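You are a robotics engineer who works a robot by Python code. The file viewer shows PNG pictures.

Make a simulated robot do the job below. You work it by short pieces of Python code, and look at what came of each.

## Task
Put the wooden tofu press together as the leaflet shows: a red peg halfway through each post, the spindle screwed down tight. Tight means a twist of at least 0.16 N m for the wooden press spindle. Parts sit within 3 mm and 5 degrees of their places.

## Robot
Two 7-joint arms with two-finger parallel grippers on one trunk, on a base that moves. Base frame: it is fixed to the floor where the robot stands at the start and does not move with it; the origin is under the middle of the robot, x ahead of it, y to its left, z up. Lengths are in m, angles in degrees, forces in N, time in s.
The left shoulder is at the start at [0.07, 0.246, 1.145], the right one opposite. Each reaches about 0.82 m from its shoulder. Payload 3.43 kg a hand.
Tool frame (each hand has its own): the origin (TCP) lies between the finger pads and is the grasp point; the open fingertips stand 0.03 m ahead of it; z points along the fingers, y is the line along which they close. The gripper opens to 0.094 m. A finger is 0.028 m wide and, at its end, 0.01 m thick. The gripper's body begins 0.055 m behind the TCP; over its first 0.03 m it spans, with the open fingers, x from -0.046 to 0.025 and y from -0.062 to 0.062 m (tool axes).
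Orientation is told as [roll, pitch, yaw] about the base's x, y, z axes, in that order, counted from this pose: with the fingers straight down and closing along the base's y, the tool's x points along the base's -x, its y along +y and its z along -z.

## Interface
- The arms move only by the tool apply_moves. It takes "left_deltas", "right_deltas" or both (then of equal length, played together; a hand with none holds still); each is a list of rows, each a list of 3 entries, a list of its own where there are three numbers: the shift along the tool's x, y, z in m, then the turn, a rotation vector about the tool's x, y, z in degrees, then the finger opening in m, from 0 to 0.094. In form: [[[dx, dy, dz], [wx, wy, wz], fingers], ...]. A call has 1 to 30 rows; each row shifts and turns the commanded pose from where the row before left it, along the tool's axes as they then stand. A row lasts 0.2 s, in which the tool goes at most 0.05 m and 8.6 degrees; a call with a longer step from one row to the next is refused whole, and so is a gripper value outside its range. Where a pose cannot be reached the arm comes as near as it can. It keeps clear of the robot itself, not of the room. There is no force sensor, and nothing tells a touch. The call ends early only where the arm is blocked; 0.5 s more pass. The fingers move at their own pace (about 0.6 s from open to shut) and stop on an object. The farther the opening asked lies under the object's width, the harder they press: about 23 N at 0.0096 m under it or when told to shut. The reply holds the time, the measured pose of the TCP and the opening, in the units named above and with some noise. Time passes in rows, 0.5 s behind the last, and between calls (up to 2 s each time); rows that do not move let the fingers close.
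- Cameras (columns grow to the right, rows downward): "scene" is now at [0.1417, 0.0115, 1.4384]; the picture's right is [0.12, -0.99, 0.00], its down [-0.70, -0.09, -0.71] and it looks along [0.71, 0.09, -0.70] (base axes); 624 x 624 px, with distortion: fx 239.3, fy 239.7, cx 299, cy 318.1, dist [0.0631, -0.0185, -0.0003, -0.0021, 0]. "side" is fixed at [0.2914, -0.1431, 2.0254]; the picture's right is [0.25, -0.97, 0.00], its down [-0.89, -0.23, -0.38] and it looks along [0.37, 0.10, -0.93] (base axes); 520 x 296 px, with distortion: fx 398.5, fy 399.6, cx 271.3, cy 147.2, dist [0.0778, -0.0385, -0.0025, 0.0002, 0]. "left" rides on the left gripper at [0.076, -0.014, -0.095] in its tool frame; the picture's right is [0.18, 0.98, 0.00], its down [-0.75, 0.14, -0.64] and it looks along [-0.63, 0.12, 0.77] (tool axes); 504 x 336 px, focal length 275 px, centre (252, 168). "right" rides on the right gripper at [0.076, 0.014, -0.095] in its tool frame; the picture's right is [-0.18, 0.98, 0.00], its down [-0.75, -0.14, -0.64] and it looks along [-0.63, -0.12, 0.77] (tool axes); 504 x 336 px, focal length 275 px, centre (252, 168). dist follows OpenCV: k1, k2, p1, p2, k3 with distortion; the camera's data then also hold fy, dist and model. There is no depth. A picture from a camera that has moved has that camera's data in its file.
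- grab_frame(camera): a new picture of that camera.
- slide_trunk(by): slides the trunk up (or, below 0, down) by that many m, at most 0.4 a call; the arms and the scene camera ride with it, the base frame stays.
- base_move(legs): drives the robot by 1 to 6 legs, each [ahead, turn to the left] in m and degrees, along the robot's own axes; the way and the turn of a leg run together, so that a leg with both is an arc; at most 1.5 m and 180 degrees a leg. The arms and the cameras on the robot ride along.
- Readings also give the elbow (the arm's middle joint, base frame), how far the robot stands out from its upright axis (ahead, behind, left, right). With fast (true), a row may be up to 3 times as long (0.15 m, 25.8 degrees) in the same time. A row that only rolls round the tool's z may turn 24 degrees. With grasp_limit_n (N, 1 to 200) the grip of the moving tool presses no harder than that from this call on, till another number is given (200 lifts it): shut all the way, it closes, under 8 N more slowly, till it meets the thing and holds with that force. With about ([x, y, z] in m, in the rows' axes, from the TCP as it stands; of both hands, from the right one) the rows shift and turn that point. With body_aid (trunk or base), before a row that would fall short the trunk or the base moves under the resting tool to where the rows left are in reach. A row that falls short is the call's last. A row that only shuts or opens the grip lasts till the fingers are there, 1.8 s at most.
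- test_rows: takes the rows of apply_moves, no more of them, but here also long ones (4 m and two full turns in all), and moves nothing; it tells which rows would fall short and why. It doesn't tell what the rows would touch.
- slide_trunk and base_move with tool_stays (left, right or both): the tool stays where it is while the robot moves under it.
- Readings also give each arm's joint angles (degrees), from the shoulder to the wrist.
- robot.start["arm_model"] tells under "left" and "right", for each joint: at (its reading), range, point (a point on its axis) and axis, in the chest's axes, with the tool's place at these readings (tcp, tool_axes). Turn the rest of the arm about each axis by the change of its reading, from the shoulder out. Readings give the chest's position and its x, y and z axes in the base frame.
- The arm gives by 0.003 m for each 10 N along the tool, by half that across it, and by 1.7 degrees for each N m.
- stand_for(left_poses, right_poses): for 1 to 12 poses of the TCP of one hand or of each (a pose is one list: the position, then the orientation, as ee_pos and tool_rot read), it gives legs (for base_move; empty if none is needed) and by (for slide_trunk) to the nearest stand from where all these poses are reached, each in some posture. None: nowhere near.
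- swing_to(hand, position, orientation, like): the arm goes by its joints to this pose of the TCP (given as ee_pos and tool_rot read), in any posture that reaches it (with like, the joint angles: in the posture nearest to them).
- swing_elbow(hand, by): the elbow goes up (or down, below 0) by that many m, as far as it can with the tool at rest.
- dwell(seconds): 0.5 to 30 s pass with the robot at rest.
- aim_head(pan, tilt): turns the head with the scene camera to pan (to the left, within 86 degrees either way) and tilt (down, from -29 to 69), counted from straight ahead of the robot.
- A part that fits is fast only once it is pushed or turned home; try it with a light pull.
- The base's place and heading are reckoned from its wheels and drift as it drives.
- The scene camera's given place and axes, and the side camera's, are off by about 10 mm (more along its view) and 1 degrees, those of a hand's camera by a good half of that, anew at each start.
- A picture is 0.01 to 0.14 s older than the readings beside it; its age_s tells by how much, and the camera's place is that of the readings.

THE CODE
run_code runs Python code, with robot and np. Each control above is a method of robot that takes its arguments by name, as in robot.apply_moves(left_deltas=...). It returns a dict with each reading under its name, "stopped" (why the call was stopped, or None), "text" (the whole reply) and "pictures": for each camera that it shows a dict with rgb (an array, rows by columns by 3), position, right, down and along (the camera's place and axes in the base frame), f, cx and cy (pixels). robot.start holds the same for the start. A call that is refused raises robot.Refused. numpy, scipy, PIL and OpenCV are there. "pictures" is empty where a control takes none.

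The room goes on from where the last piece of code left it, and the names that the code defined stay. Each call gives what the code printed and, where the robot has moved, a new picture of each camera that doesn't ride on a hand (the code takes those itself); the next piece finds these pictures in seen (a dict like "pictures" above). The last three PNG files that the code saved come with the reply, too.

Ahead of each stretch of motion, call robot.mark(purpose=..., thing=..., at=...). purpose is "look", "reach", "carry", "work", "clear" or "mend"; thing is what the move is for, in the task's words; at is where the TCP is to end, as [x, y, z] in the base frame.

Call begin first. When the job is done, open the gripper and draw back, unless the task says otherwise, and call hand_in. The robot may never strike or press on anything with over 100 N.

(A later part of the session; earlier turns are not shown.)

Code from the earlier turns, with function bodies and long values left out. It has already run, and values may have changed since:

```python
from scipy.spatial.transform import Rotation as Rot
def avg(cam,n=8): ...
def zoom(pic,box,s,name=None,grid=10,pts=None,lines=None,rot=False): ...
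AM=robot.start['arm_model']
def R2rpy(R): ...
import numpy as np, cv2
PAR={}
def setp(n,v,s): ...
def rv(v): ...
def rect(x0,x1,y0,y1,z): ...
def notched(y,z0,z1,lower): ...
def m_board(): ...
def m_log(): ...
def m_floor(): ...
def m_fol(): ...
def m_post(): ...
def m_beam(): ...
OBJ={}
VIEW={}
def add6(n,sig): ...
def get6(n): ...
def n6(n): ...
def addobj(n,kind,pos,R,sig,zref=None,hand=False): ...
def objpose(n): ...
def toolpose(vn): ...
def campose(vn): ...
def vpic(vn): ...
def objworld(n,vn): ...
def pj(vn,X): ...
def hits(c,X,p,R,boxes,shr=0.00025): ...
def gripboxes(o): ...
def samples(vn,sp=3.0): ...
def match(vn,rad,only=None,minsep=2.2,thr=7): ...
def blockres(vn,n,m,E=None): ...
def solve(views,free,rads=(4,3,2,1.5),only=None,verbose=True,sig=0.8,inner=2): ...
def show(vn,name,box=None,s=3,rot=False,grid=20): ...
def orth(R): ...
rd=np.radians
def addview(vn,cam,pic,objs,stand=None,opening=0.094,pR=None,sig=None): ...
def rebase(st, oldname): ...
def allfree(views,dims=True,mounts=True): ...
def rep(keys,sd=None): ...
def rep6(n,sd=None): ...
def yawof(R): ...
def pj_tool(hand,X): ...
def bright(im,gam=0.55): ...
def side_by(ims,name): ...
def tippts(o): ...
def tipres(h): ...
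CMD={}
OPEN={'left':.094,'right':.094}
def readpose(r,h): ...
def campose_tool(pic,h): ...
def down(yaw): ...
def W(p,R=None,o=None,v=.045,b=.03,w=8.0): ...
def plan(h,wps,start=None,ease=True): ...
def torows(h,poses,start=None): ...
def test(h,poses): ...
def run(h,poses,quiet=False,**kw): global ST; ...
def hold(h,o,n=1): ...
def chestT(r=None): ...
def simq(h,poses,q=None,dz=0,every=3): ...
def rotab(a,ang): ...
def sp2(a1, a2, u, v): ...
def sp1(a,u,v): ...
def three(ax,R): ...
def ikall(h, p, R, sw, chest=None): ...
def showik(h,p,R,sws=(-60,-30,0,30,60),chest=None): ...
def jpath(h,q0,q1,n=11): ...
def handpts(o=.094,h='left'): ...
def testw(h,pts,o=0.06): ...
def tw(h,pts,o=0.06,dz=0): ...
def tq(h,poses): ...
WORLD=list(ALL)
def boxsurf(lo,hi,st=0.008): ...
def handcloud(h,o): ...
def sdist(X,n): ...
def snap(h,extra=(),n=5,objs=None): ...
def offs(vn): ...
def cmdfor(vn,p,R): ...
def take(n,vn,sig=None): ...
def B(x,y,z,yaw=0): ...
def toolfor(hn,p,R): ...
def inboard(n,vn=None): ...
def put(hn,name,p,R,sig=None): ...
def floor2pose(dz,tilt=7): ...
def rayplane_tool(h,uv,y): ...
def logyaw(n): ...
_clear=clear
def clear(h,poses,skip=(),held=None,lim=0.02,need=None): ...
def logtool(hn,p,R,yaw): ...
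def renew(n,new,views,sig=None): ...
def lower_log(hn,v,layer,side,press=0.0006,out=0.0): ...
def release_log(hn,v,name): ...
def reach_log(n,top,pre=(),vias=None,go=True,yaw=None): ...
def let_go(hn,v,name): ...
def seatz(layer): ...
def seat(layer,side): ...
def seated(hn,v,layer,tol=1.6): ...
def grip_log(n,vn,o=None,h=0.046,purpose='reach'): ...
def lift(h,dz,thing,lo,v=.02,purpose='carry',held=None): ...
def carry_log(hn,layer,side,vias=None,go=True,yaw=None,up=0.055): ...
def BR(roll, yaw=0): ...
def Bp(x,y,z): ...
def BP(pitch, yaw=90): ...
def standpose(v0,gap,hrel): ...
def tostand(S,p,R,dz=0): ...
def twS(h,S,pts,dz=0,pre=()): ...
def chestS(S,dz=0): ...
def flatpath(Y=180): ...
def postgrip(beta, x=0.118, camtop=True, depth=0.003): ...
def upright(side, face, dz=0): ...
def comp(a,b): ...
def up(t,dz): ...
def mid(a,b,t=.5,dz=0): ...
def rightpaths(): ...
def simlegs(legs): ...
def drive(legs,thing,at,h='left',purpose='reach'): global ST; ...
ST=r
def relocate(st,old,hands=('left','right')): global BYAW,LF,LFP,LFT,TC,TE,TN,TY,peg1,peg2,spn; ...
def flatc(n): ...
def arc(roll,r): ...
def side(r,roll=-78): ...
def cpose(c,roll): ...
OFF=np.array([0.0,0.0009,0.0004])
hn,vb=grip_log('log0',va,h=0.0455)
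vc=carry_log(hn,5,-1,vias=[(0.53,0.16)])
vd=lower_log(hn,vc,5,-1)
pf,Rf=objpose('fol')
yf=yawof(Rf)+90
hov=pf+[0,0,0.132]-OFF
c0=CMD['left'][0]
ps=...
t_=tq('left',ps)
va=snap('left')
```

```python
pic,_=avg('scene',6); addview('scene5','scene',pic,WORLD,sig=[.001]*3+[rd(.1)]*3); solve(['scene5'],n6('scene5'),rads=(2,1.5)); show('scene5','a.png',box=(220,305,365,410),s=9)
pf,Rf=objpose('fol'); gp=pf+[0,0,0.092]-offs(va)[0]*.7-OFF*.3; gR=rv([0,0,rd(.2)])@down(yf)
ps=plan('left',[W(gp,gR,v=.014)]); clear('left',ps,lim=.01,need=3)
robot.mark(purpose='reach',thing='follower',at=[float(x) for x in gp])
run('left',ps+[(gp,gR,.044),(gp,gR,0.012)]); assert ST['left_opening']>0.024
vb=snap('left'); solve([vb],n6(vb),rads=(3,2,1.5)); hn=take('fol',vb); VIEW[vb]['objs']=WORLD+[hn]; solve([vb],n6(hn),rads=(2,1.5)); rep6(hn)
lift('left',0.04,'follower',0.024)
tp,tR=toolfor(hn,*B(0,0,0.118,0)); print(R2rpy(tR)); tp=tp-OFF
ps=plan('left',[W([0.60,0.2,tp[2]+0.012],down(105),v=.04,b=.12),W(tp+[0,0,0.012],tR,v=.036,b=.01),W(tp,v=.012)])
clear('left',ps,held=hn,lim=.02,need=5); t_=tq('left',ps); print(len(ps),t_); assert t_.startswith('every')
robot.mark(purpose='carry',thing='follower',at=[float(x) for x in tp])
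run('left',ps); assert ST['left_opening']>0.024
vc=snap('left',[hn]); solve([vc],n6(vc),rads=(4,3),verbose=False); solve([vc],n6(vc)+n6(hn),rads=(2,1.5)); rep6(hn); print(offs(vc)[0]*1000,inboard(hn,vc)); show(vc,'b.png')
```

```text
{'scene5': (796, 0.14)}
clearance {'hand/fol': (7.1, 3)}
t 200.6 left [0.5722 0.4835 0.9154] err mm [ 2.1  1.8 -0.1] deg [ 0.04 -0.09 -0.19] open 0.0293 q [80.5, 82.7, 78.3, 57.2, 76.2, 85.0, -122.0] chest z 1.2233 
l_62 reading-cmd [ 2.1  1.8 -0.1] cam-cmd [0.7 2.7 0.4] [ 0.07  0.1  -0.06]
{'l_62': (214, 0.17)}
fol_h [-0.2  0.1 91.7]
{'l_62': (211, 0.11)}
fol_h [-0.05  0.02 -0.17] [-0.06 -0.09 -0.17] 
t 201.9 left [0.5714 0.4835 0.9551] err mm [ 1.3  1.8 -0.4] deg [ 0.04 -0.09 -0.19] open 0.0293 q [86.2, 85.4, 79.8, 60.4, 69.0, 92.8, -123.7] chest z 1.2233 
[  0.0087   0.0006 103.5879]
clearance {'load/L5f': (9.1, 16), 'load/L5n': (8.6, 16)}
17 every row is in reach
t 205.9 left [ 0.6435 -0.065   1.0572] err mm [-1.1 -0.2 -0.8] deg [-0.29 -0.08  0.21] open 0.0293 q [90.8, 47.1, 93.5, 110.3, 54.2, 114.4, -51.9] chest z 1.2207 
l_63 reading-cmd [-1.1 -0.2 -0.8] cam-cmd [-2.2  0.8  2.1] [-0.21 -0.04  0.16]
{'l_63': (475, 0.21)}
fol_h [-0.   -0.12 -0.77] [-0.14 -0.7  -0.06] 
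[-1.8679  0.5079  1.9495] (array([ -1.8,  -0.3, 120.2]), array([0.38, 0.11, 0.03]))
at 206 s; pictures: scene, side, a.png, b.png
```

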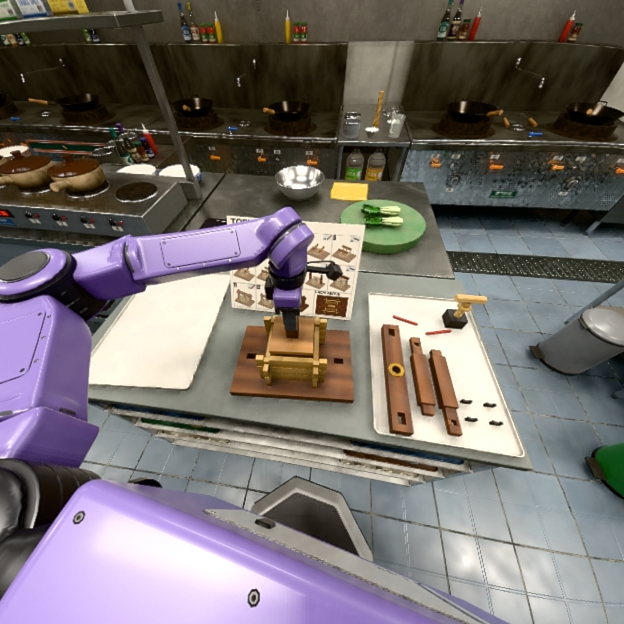

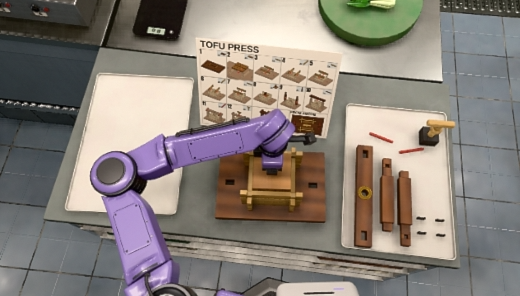

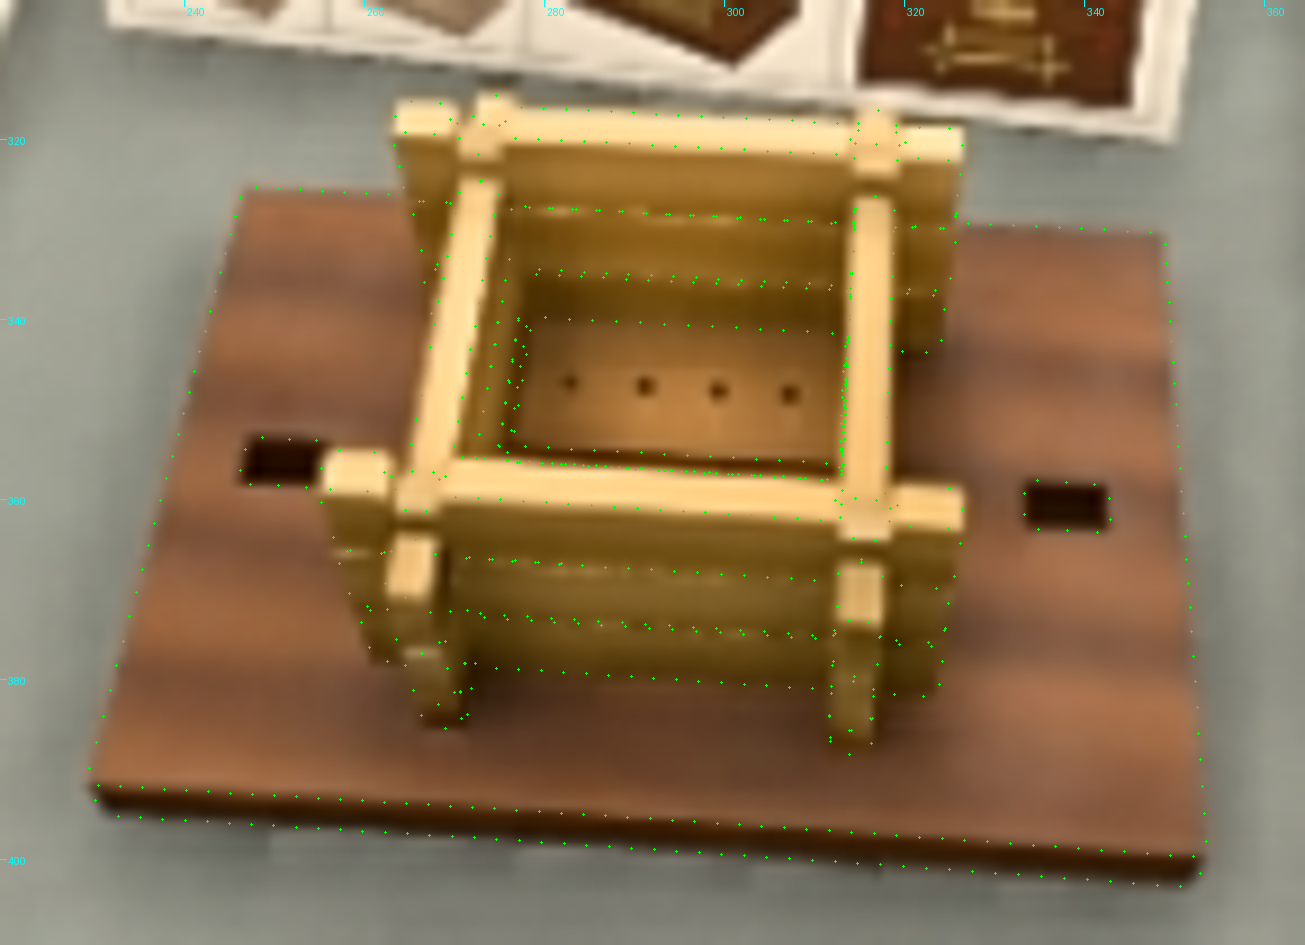

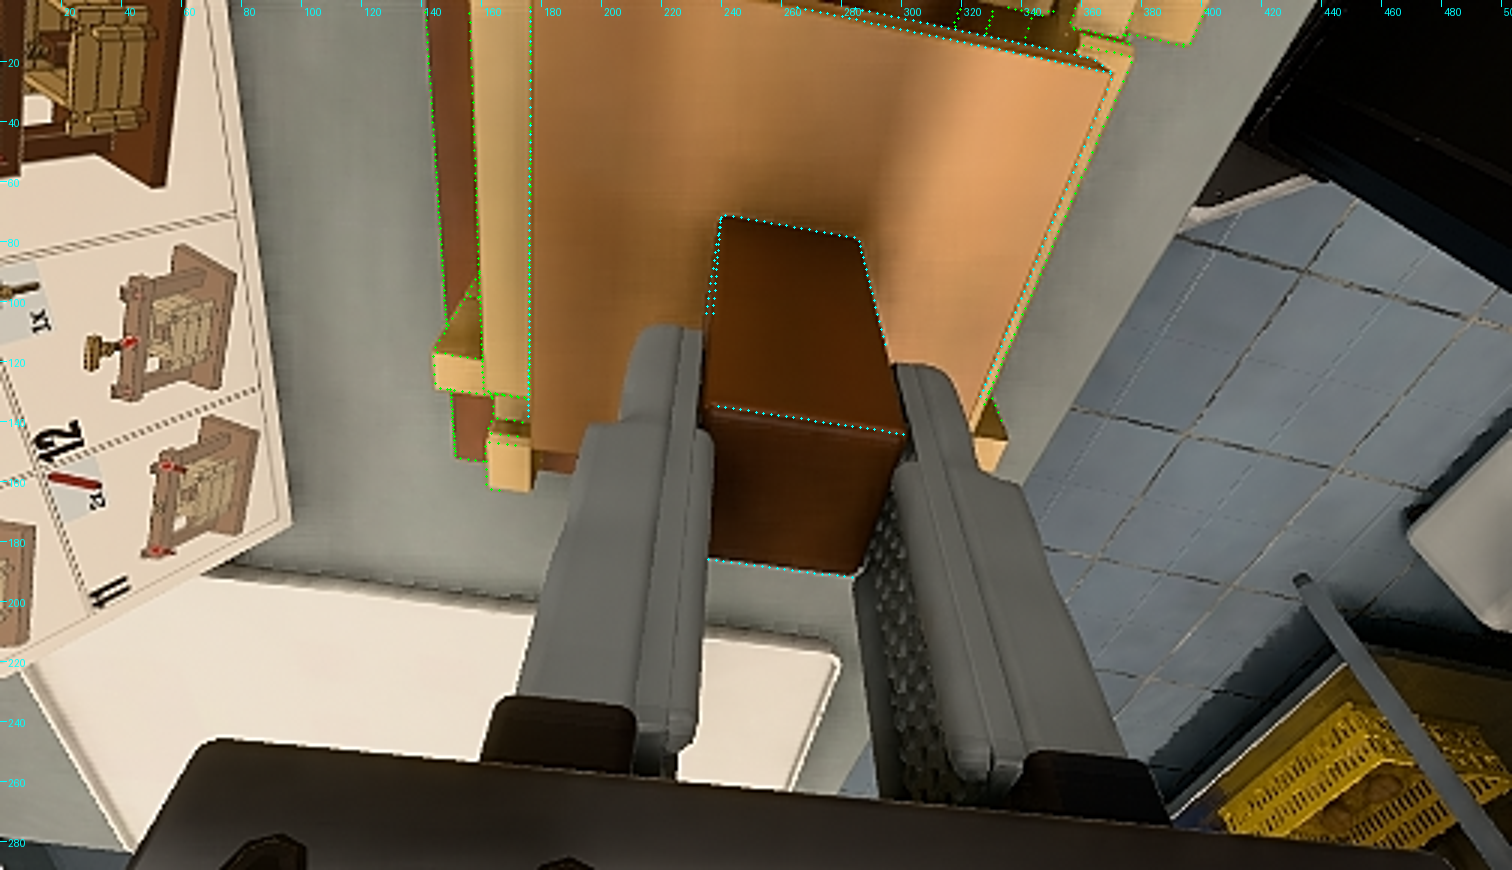

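```python
def goto_obj(h,hn,vn,p,R,k=0.7,off=None):
    tp,tR=toolfor(hn,p,R); dp,dR=offs(vn); off=OFF if off is None else off
    return tp-(dp*k+off*(1-k)),rv(-0.5*Rot.from_matrix(dR).as_rotvec())@tR
tp,tR=goto_obj('left',hn,vc,*B(0,0,0.085,0))
robot.mark(purpose='carry',thing='follower',at=[float(x) for x in tp-[0,0,0.074]])
run('left',plan('left',[W(tp+[0,0,0.028],tR,v=.005,b=0),W(tp,v=.012)]))
vd=snap('left',[hn]); solve([vd],n6(vd),rads=(4,3),verbose=False); solve([vd],n6(vd)+n6(hn),rads=(2,1.5)); print(offs(vd)[0]*1000,inboard(hn,vd)); show(vd,'a.png',s=2)
p_,a_=inboard(hn,vd); assert abs(p_[0])<1.6 and abs(p_[1])<1.6 and abs(p_[2]-85)<3
tp,tR=goto_obj('left',hn,vd,*B(0,0,0.0113,0),k=.8)
run('left',plan('left',[W(tp+[0,0,0.012],tR,v=.016,b=0),W(tp,v=.006)]))
ve=snap('left',[hn]); solve([ve],n6(ve),rads=(4,3),verbose=False); solve([ve],n6(ve)+n6(hn),rads=(2,1.5)); print(offs(ve)[0]*1000,inboard(hn,ve)); show(ve,'b.png')
```

```text
t 207.3 left [ 0.6444 -0.0634  1.0245] err mm [-1.   0.3  1.2] deg [ 0.19  0.03 -0.03] open 0.0293 q [87.3, 47.2, 91.9, 110.1, 52.7, 109.9, -50.0] chest z 1.2207 
l_64 reading-cmd [-1.   0.3  1.2] cam-cmd [-1.3  0.2  2. ] [0.17 0.17 0.04]
{'l_64': (563, 0.12)}
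[-0.3003  0.357   2.2791] (array([ 0.5,  0.1, 85. ]), array([0.03, 0.1 , 0.11]))
t 209.2 left [ 0.6448 -0.0633  0.9551] err mm [0.2 0.7 5.1] deg [ 0.21  0.07 -0.04] open 0.0293 q [78.9, 46.3, 90.0, 108.3, 48.4, 102.1, -46.9] chest z 1.2212 
l_65 reading-cmd [0.2 0.7 5.1] cam-cmd [-1.3  1.2  4.3] [ 0.27  0.04 -0.03]
{'l_65': (736, 0.16)}
[-0.28   -0.0864  4.6964] (array([ 0. ,  0. , 13.9]), array([ 0.3 , -0.27, -0.02]))
at 209 s; pictures: scene, side, a.png, b.png
```

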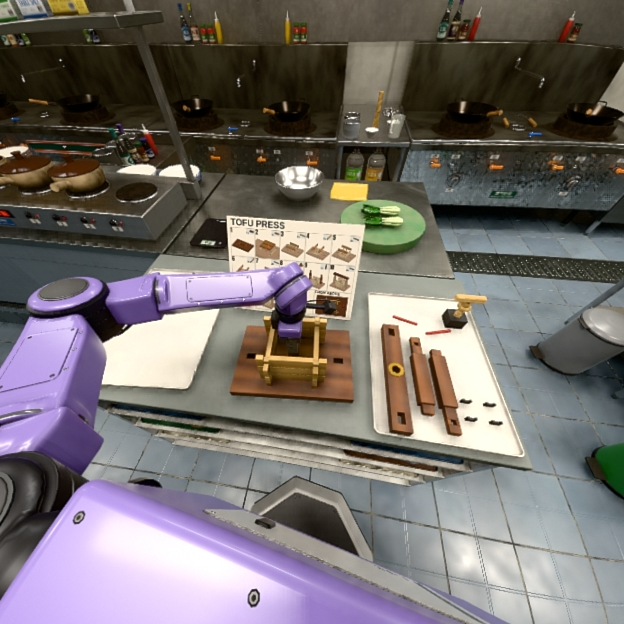

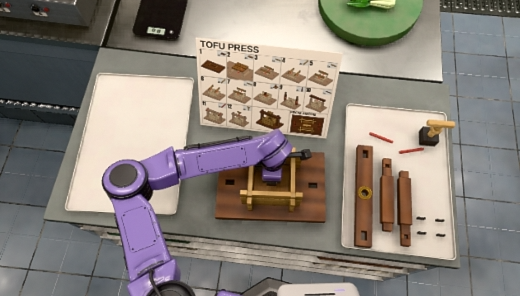

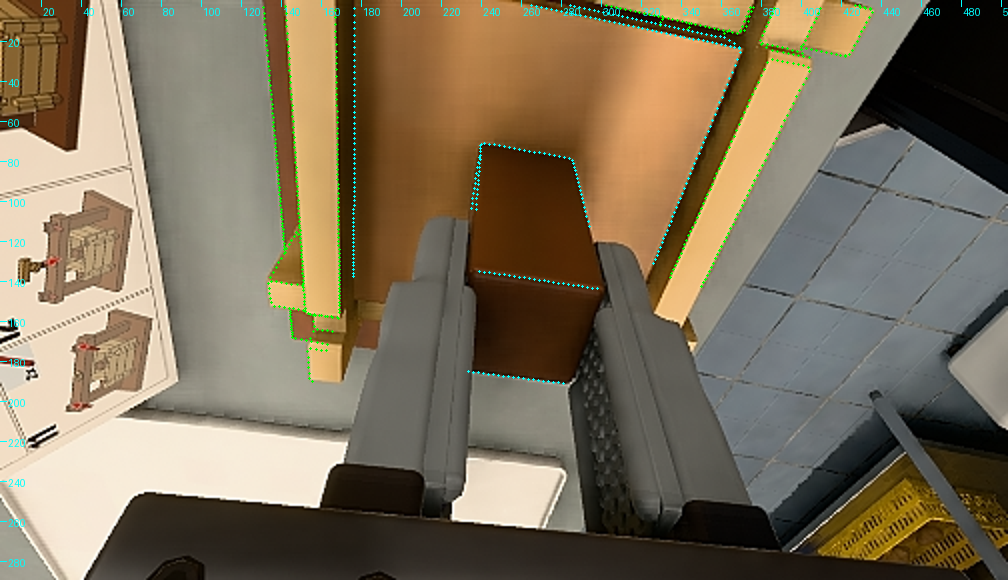

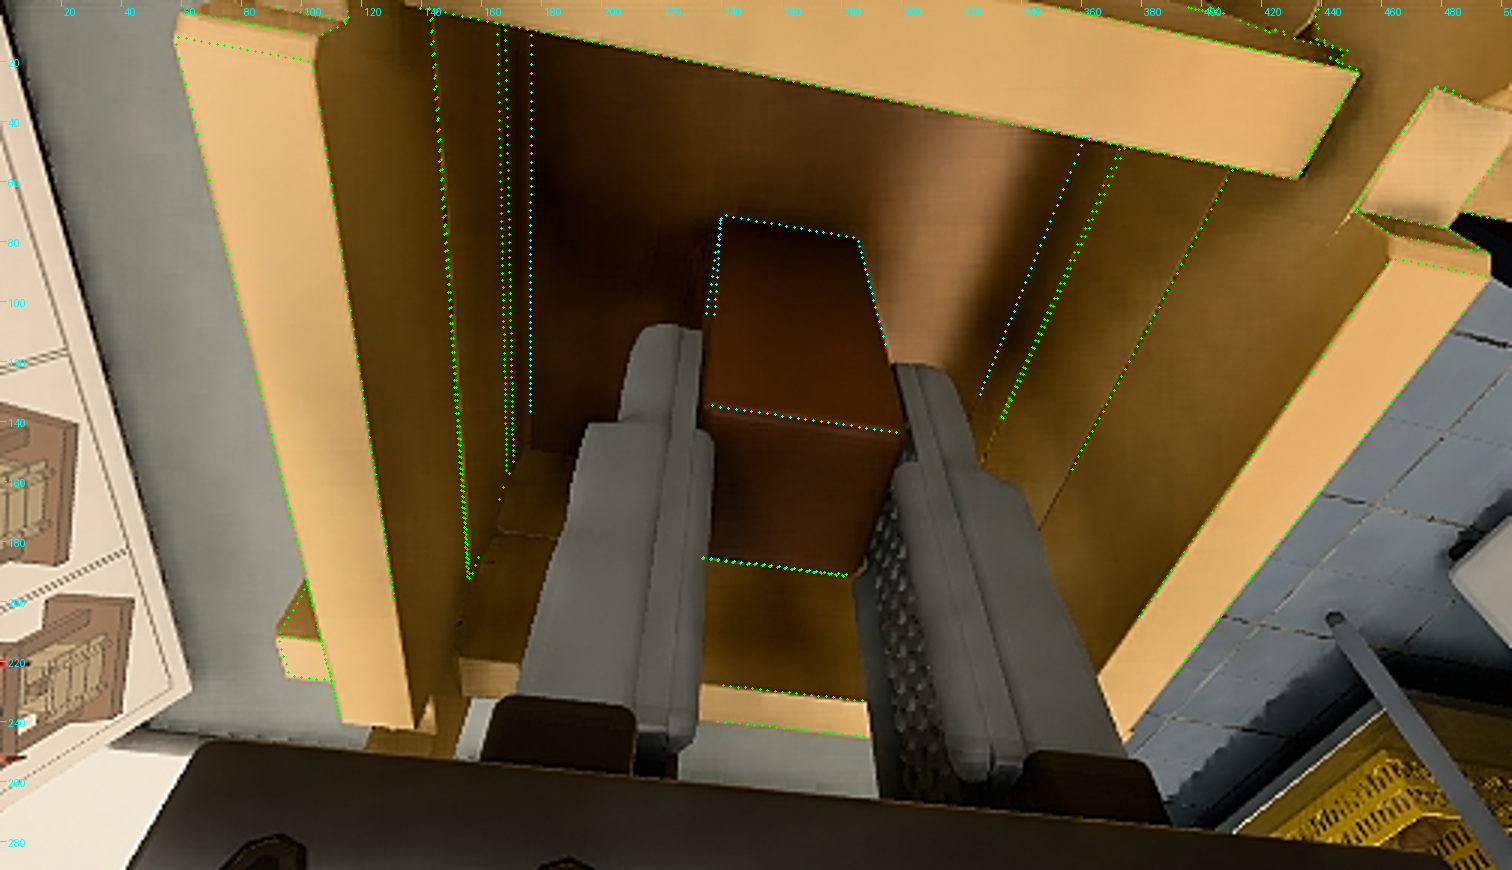

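```python
import inspect,types
names=[k for k,v in globals().items() if isinstance(v,types.FunctionType)]
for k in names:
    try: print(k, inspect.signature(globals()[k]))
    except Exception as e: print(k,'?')
print(list(OBJ.keys()))
print(list(VIEW.keys())[-15:])
print(CMD, OPEN)
print(ST.keys())
```

```text
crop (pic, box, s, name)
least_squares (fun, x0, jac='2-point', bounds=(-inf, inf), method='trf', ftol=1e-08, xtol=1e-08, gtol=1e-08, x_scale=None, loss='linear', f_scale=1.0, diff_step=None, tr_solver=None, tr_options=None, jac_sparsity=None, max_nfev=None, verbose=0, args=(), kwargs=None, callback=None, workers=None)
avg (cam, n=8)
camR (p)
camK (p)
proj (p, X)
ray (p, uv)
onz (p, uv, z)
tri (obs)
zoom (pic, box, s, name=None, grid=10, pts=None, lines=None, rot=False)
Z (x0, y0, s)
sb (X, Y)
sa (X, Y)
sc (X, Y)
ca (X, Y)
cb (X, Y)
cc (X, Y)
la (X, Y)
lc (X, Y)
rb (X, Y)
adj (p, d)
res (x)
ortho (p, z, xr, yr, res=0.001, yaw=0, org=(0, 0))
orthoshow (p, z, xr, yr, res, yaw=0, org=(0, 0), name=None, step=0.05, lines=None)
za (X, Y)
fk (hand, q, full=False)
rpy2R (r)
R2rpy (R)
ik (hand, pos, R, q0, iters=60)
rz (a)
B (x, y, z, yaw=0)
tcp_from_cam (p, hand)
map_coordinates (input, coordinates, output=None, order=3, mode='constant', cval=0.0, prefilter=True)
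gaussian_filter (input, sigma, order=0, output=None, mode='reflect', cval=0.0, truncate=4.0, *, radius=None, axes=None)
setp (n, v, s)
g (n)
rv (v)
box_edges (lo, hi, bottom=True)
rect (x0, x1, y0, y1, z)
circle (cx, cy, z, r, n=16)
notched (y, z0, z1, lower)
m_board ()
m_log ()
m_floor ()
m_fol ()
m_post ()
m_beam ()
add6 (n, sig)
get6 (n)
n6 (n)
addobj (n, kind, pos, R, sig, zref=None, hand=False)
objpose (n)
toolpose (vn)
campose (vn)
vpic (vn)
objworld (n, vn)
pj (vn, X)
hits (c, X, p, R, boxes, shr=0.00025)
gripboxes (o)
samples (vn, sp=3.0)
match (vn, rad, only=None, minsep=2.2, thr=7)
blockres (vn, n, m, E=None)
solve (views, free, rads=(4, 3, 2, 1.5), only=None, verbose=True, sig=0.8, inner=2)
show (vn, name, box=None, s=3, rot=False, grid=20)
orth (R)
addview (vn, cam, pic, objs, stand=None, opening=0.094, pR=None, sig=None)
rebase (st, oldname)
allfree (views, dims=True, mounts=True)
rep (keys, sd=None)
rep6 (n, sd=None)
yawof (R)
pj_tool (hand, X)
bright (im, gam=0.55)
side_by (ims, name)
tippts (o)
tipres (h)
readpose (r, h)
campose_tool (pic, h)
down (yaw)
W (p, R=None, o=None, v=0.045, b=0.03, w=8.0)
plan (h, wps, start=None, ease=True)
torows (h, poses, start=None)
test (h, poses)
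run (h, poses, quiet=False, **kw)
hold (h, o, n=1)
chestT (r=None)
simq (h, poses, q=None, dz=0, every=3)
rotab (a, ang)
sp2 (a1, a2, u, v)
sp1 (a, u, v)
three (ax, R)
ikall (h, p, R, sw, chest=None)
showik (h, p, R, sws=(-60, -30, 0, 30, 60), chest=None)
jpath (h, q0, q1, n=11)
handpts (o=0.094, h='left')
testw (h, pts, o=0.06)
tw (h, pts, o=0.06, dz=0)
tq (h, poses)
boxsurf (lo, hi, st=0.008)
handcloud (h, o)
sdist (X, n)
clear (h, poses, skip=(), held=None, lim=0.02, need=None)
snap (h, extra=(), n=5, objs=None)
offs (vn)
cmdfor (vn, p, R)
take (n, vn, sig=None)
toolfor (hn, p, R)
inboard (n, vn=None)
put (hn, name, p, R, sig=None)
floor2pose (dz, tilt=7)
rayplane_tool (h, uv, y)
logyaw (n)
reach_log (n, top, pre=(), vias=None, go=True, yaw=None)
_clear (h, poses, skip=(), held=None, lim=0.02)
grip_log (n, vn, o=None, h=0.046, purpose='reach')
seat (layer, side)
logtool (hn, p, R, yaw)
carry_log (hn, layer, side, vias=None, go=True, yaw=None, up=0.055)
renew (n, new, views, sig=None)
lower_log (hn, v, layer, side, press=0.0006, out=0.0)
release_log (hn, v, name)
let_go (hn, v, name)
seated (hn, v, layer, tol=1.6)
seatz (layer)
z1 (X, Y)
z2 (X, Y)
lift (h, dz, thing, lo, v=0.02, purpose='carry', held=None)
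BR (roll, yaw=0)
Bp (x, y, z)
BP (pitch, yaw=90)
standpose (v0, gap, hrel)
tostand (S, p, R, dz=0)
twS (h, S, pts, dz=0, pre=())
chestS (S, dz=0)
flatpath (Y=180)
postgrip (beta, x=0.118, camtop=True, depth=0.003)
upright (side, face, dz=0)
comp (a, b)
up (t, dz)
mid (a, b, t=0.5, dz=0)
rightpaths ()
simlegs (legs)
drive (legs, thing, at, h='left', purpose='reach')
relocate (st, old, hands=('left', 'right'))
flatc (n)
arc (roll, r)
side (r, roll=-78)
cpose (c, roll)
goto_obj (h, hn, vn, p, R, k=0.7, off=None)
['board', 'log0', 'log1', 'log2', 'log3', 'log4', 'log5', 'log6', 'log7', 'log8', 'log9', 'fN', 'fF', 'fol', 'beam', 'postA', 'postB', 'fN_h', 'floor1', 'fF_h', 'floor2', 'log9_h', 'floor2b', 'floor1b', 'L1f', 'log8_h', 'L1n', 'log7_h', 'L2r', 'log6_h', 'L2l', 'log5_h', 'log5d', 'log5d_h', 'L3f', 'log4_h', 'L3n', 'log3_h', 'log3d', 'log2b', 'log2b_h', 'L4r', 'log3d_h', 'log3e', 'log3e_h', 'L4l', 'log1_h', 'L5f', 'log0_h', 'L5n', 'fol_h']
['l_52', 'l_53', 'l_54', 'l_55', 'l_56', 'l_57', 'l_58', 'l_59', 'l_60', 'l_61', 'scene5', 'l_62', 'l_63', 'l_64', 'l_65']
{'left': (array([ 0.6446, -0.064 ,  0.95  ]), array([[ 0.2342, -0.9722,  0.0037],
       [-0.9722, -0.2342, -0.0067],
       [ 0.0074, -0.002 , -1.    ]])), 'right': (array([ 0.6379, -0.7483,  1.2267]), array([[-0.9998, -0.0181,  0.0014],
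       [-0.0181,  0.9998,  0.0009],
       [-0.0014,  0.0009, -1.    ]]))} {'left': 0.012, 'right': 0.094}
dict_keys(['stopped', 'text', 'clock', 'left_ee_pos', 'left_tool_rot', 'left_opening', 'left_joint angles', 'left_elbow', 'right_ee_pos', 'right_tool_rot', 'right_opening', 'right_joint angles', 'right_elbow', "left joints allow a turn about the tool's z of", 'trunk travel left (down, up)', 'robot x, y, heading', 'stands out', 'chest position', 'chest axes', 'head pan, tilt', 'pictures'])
at 209 s; pictures: none, as the robot has not moved
```

```python
from PIL import Image
ps=avg('scene',6); pd=avg('side',6); pr=avg('right',6)
Image.fromarray(np.clip(ps['rgb'],0,255).astype('uint8')).resize((1248,1248),Image.LANCZOS).save('s.png')
Image.fromarray(np.clip(pd['rgb'],0,255).astype('uint8')).resize((1300,740),Image.LANCZOS).save('d.png')
Image.fromarray(np.clip(pr['rgb'],0,255).astype('uint8')).resize((1008,672),Image.LANCZOS).save('r.png')
```

```text
Traceback (most recent call last):
  File "code79", line 3, in <module>
    Image.fromarray(np.clip(ps['rgb'],0,255).astype('uint8')).resize((1248,1248),Image.LANCZOS).save('s.png')
                            ~~^^^^^^^
TypeError: tuple indices must be integers or slices, not str
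at 209 s; pictures: none, as the robot has not moved
```

```python
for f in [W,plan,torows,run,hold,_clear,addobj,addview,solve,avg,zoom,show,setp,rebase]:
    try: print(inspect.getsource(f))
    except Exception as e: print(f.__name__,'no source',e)
ps=avg('scene',6)[0]; pd=avg('side',6)[0]; pr=avg('right',6)[0]
def sv(p,name,k): 
    im=Image.fromarray(np.clip(p['rgb'],0,255).astype('uint8')); im.resize((int(im.width*k),int(im.height*k)),Image.LANCZOS).save(name)
sv(ps,'s.png',2); sv(pd,'d.png',2.5); sv(pr,'r.png',2)
```

```text
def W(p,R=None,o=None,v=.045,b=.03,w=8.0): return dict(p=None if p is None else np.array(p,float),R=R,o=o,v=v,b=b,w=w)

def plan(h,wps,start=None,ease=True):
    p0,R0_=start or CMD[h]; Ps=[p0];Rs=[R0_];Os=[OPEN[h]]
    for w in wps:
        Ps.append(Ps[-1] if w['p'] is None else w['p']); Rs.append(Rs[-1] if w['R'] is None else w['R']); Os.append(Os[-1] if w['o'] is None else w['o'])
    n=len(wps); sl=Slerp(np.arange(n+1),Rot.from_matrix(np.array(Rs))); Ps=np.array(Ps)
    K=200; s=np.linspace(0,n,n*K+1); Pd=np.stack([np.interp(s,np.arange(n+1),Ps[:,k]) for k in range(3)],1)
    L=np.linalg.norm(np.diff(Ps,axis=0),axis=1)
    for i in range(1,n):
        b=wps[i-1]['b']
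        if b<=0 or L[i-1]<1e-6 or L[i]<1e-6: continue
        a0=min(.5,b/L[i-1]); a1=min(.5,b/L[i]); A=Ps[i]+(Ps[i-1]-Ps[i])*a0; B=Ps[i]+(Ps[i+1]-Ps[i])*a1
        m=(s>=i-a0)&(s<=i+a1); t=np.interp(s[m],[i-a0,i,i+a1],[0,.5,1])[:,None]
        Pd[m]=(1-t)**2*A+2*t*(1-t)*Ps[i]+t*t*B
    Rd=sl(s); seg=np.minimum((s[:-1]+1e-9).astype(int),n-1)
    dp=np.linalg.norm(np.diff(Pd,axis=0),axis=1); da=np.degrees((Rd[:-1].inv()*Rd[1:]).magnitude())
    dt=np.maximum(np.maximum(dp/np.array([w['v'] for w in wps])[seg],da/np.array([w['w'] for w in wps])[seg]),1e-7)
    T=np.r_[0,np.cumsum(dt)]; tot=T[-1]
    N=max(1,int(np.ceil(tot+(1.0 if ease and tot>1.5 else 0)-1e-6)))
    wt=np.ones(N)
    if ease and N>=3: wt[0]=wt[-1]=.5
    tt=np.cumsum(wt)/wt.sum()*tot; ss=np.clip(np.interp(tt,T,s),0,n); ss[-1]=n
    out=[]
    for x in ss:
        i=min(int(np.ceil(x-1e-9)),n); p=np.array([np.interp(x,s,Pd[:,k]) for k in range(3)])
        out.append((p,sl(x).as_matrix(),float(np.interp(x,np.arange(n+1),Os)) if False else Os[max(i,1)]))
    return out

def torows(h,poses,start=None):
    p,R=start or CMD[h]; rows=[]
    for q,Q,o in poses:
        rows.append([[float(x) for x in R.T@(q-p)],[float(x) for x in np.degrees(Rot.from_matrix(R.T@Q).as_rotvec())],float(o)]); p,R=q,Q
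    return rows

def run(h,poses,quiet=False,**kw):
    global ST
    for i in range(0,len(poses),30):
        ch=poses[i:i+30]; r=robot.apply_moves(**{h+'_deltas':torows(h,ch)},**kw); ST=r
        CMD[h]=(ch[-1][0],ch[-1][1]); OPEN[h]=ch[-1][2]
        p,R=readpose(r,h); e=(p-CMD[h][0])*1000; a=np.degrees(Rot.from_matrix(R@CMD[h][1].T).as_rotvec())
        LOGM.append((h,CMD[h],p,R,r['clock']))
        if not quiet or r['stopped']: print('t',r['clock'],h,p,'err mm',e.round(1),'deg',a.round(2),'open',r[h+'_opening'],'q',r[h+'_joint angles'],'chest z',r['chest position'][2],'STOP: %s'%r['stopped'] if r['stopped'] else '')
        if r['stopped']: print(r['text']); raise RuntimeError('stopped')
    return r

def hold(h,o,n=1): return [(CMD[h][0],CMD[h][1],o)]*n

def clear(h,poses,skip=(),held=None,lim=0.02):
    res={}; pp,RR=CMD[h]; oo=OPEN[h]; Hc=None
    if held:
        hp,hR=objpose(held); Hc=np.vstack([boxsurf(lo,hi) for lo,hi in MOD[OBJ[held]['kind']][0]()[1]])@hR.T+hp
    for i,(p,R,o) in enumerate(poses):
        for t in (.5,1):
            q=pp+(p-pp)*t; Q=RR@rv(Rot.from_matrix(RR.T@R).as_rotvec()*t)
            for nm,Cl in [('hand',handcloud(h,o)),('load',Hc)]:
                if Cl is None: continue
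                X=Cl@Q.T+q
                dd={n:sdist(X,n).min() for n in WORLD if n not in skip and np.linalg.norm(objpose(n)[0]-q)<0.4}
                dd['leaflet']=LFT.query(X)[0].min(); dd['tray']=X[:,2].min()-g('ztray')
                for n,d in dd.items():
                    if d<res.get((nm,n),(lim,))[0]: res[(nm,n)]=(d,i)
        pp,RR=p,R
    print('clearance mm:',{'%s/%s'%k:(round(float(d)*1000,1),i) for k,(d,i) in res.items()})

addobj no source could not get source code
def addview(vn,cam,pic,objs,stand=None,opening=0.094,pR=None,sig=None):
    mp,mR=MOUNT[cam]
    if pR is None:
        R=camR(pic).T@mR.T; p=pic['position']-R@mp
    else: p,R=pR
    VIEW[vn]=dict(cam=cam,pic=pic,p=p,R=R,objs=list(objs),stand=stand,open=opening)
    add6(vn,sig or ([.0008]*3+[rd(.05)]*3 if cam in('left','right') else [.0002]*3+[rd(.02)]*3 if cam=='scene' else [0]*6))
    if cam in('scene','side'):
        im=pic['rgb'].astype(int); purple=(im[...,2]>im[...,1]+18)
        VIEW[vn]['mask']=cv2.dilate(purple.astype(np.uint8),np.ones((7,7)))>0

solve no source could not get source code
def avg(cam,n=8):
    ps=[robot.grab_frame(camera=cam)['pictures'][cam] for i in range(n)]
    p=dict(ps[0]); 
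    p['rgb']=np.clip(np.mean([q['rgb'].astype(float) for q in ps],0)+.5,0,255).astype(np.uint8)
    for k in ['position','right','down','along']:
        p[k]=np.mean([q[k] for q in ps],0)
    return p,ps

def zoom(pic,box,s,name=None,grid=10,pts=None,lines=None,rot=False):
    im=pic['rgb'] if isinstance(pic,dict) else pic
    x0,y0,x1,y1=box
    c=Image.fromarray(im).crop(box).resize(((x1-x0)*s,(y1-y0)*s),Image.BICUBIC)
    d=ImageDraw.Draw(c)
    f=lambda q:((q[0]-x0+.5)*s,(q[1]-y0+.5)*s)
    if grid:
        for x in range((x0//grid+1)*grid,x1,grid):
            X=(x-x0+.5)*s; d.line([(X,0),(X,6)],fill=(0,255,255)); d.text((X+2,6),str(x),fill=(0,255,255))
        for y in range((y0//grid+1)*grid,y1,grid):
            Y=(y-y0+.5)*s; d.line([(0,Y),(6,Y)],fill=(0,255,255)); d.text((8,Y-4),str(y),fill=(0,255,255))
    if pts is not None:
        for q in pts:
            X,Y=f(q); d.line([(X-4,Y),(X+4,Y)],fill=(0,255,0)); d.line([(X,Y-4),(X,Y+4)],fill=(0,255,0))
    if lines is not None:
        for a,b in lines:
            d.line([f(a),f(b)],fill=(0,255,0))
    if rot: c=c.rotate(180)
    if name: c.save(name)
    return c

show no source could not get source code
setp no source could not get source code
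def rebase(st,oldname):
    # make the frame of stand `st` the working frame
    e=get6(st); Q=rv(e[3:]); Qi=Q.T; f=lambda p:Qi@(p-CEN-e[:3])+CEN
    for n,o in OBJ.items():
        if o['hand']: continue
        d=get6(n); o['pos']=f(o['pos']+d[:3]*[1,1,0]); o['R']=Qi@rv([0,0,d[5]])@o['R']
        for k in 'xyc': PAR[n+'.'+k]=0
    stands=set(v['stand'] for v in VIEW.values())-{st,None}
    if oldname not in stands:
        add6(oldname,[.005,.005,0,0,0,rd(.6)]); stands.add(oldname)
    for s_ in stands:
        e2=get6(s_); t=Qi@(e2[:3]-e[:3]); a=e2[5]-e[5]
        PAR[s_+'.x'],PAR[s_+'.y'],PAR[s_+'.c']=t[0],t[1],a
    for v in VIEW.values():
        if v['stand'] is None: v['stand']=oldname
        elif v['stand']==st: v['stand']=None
at 209 s; pictures: s.png, d.png, r.png
```

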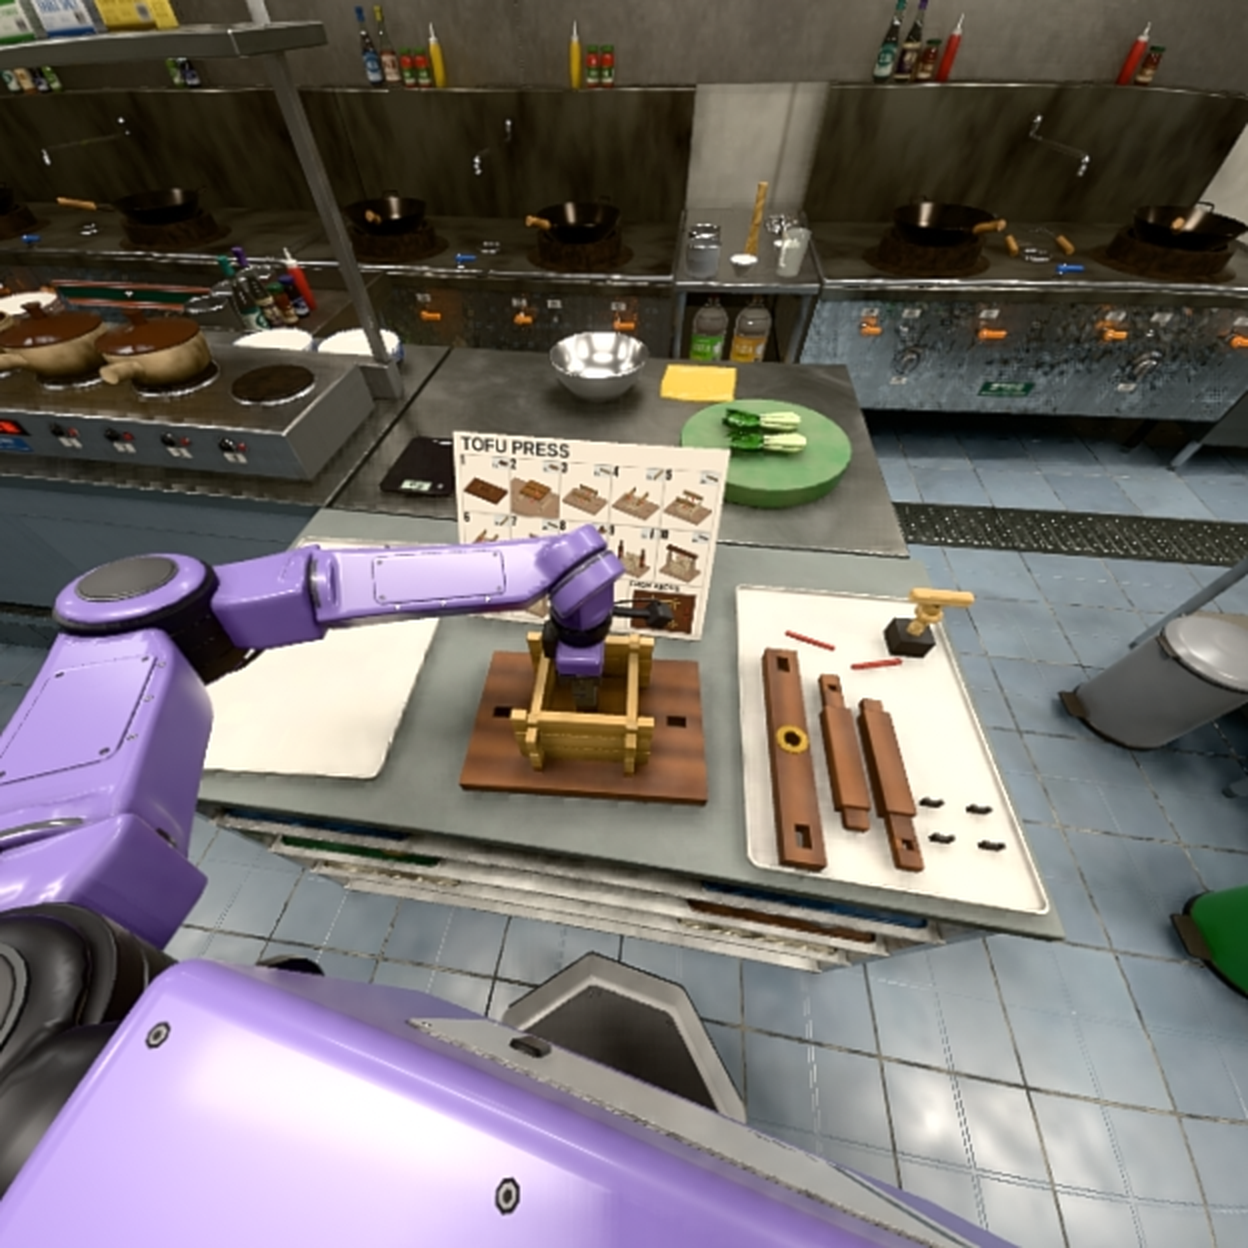

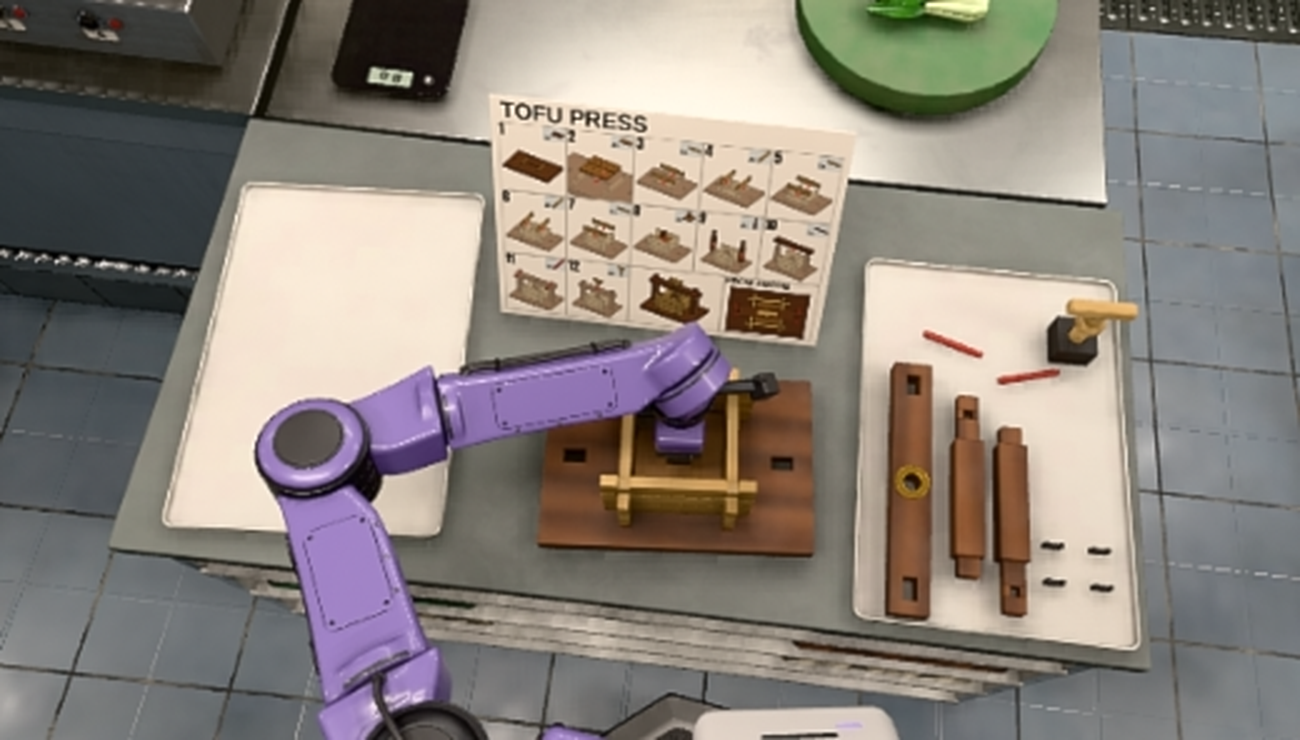

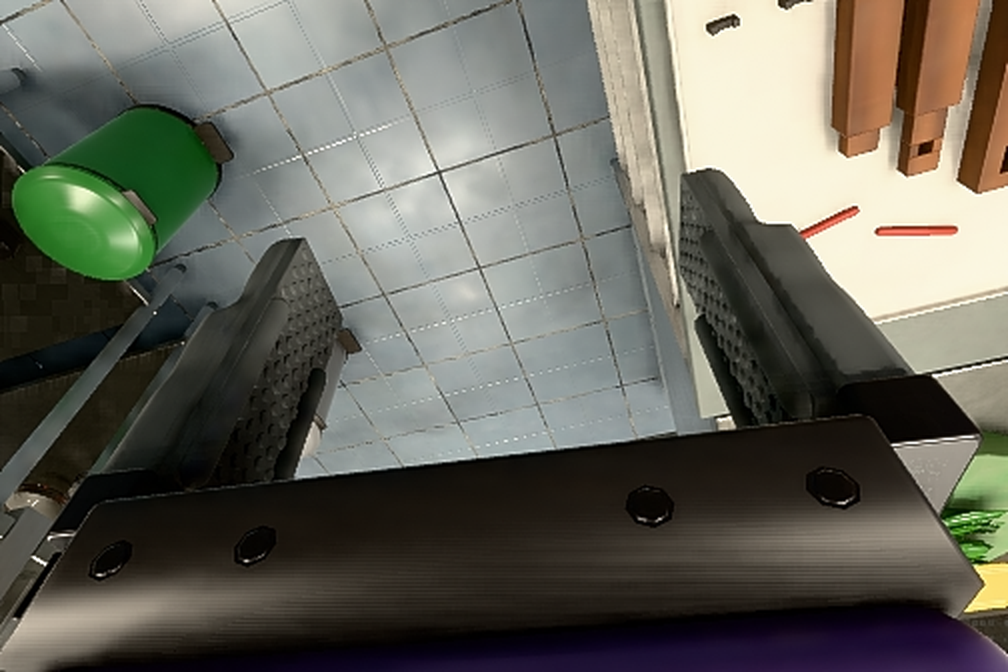

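```python
hn='fol_h'; ve='l_65'
put(hn,'folP',*objworld(hn,ve))
c0,R0=CMD['left']
ps=hold('left',0.046,1)+plan('left',[W(c0+[0,0,0.095],o=0.046,v=0.03)])
print(tq('left',ps)); clear('left',ps,skip=('folP',))
robot.mark(purpose='clear',thing='follower',at=[float(x) for x in c0+[0,0,0.095]])
run('left',ps)
v=snap('left'); solve([v],n6(v)+n6('folP'),rads=(4,3,2,1.5)); inboard('folP'); show(v,'a.png',s=2)
vfol=v
```

```text
every row is in reach
clearance {'hand/L5f': (13.1, 0), 'hand/L5n': (12.8, 0)}
t 211.2 left [ 0.6441 -0.0628  1.0455] err mm [-0.5  1.2  0.5] deg [ -0.25   0.05 103.5 ] open 0.0456 q [90.3, 47.3, 92.0, 110.3, 54.3, 112.1, -51.1] chest z 1.2227 
l_66 reading-cmd [-0.5  1.2  0.5] cam-cmd [-1.8  1.1  0.3] [0.2  0.03 0.01]
{'l_66': (623, 0.19)}
at 211 s; pictures: scene, side, a.png
```

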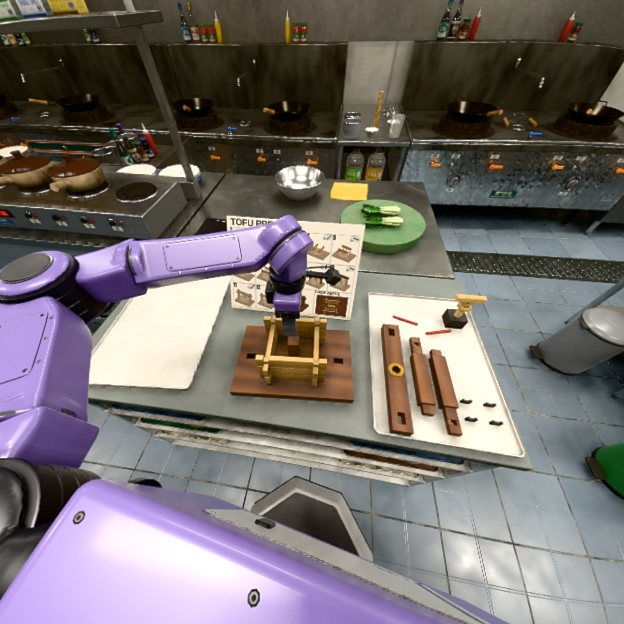

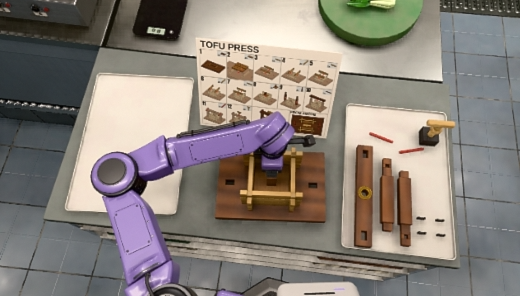

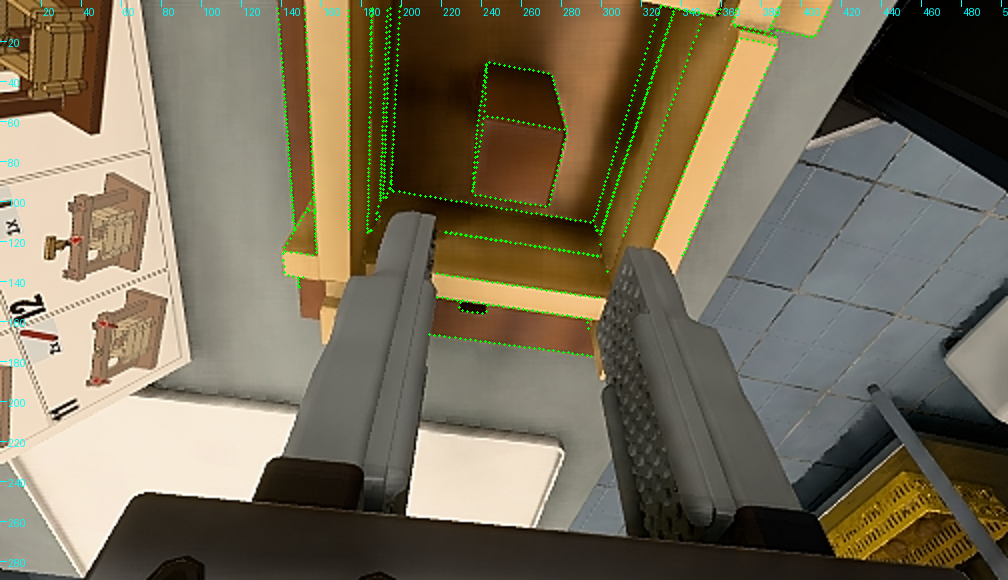

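```python
print(inboard('folP'))
print({k:round(v*1000,1) for k,v in PAR.items() if '.' not in k})
print(AM['right']['range'], AM['right']['at'], np.array(AM['right']['point']).round(3), np.array(AM['right']['axis']).round(2))
print(AM['righttab'][[0,30,60,90,120,134]] if 'righttab' in AM else '')
for n in ['postA','postB','beam','board']: print(n,objpose(n)[0],R2rpy(objpose(n)[1]@down(0).T) if 0 else objpose(n)[1].round(3))
print(ST['text'])
print(WORLD)
```

```text
(array([ 0. , -0.1, 13.7]), array([ 0.38, -0.48, -0.07]))
{'ba': np.float64(109.9), 'bb': np.float64(165.2), 'bt': np.float64(25.3), 'mv': np.float64(128.1), 'ma': np.float64(8.7), 'mb': np.float64(13.6), 's': np.float64(61.1), 'logw': np.float64(6.0), 'logL': np.float64(86.7), 'sh': np.float64(18.0), 'nt': np.float64(8.3), 'nb': np.float64(6.6), 'nd': np.float64(9.4), 'nch': np.float64(1.9), 'rw': np.float64(1.9), 'rh': np.float64(5.1), 'logH': np.float64(35.5), 'fa': np.float64(53.1), 'fb': np.float64(24.8), 'ft': np.float64(11.5), 'la': np.float64(52.4), 'lt': np.float64(12.9), 'lk': np.float64(14.3), 'lh': np.float64(83.7), 'pw': np.float64(17.6), 'pt': np.float64(14.4), 'pL': np.float64(143.1), 'ptw': np.float64(12.9), 'ptt': np.float64(8.0), 'ptt1': np.float64(8.1), 'pl0': np.float64(23.8), 'pl1': np.float64(61.4), 'phx': np.float64(36.4), 'phr': np.float64(5.9), 'pch': np.float64(0.7), 'ea': np.float64(157.6), 'eb': np.float64(23.7), 'et': np.float64(29.1), 'ema': np.float64(8.5), 'emb': np.float64(13.6), 'enh': np.float64(1.0), 'enR': np.float64(21.0), 'enr': np.float64(9.0), 'ztray': np.float64(823.8), 'tipx': np.float64(13.6), 'tipy': np.float64(0.5), 'tipz': np.float64(30.0)}
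[[-66.0, 170.0], [-23.0, 147.0], [-147.0, 147.0], [2.0, 144.0], [-164.0, 164.0], [-164.0, 164.0], [-172.0, 172.0]] [159.22, 11.73, -37.29, 82.29, 29.72, -88.36, -13.8] [[ 0.07  -0.177  0.   ]
 [ 0.07  -0.246  0.   ]
 [ 0.1   -0.264  0.08 ]
 [ 0.191 -0.323  0.253]
 [ 0.278 -0.392  0.253]
 [ 0.446 -0.532  0.191]
 [ 0.446 -0.532  0.136]] [[ 0.   -1.    0.  ]
 [ 0.94  0.   -0.35]
 [ 0.35 -0.2   0.92]
 [ 0.62  0.78 -0.06]
 [ 0.74 -0.62 -0.27]
 [-0.21 -0.84 -0.5 ]
 [ 0.   -0.   -1.  ]]

postA [ 0.6249 -0.4282  0.8383] [[ 0.986 -0.167  0.   ]
 [ 0.167  0.986  0.   ]
 [ 0.     0.     1.   ]]
postB [ 0.7755 -0.4559  0.8383] [[-0.986  0.167  0.   ]
 [-0.167 -0.986  0.   ]
 [ 0.     0.     1.   ]]
beam [ 0.6929 -0.3454  0.8238] [[ 0.986 -0.166  0.   ]
 [ 0.166  0.986  0.   ]
 [ 0.     0.     1.   ]]
board [ 0.6444 -0.0637  0.8488] [[ 0.972 -0.236  0.   ]
 [ 0.236  0.972  0.   ]
 [ 0.     0.     1.   ]]
clock: 211.2
left_ee_pos: [0.6441, -0.0628, 1.0455]
left_tool_rot: [-0.1, 0.2, 103.5]
left_opening: 0.0456
left_joint angles: [90.3, 47.3, 92.0, 110.3, 54.3, 112.1, -51.1]
left_elbow: [0.4592, 0.2179, 1.2226]
right_ee_pos: [0.6365, -0.7501, 1.2264]
right_tool_rot: [0.0, -0.1, 1.1]
right_opening: 0.0941
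right_joint angles: [159.5, 11.8, -37.2, 81.8, 29.8, -89.2, -13.3]
right_elbow: [0.374, -0.5435, 1.4734]
left joints allow a turn about the tool's z of: [120.0, -260.0]
trunk travel left (down, up): [-0.803, 0.037]
robot x, y, heading: [0.18, -0.2231, 1.3]
stands out: [0.522, 0.272, 0.504, 0.594]
chest position: [0.1803, -0.2259, 1.2227]
chest axes: [[0.9998, 0.0186, -0.0001], [-0.0186, 0.9998, 0.0001], [0.0001, -0.0001, 1.0]]
head pan, tilt: [16.1, 52.0]
['board', 'beam', 'postA', 'postB', 'floor1b', 'floor2b', 'L1f', 'L1n', 'L2r', 'L2l', 'L3f', 'L3n', 'L4r', 'L4l', 'L5f', 'L5n', 'folP']
at 211 s; pictures: none, as the robot has not moved
```

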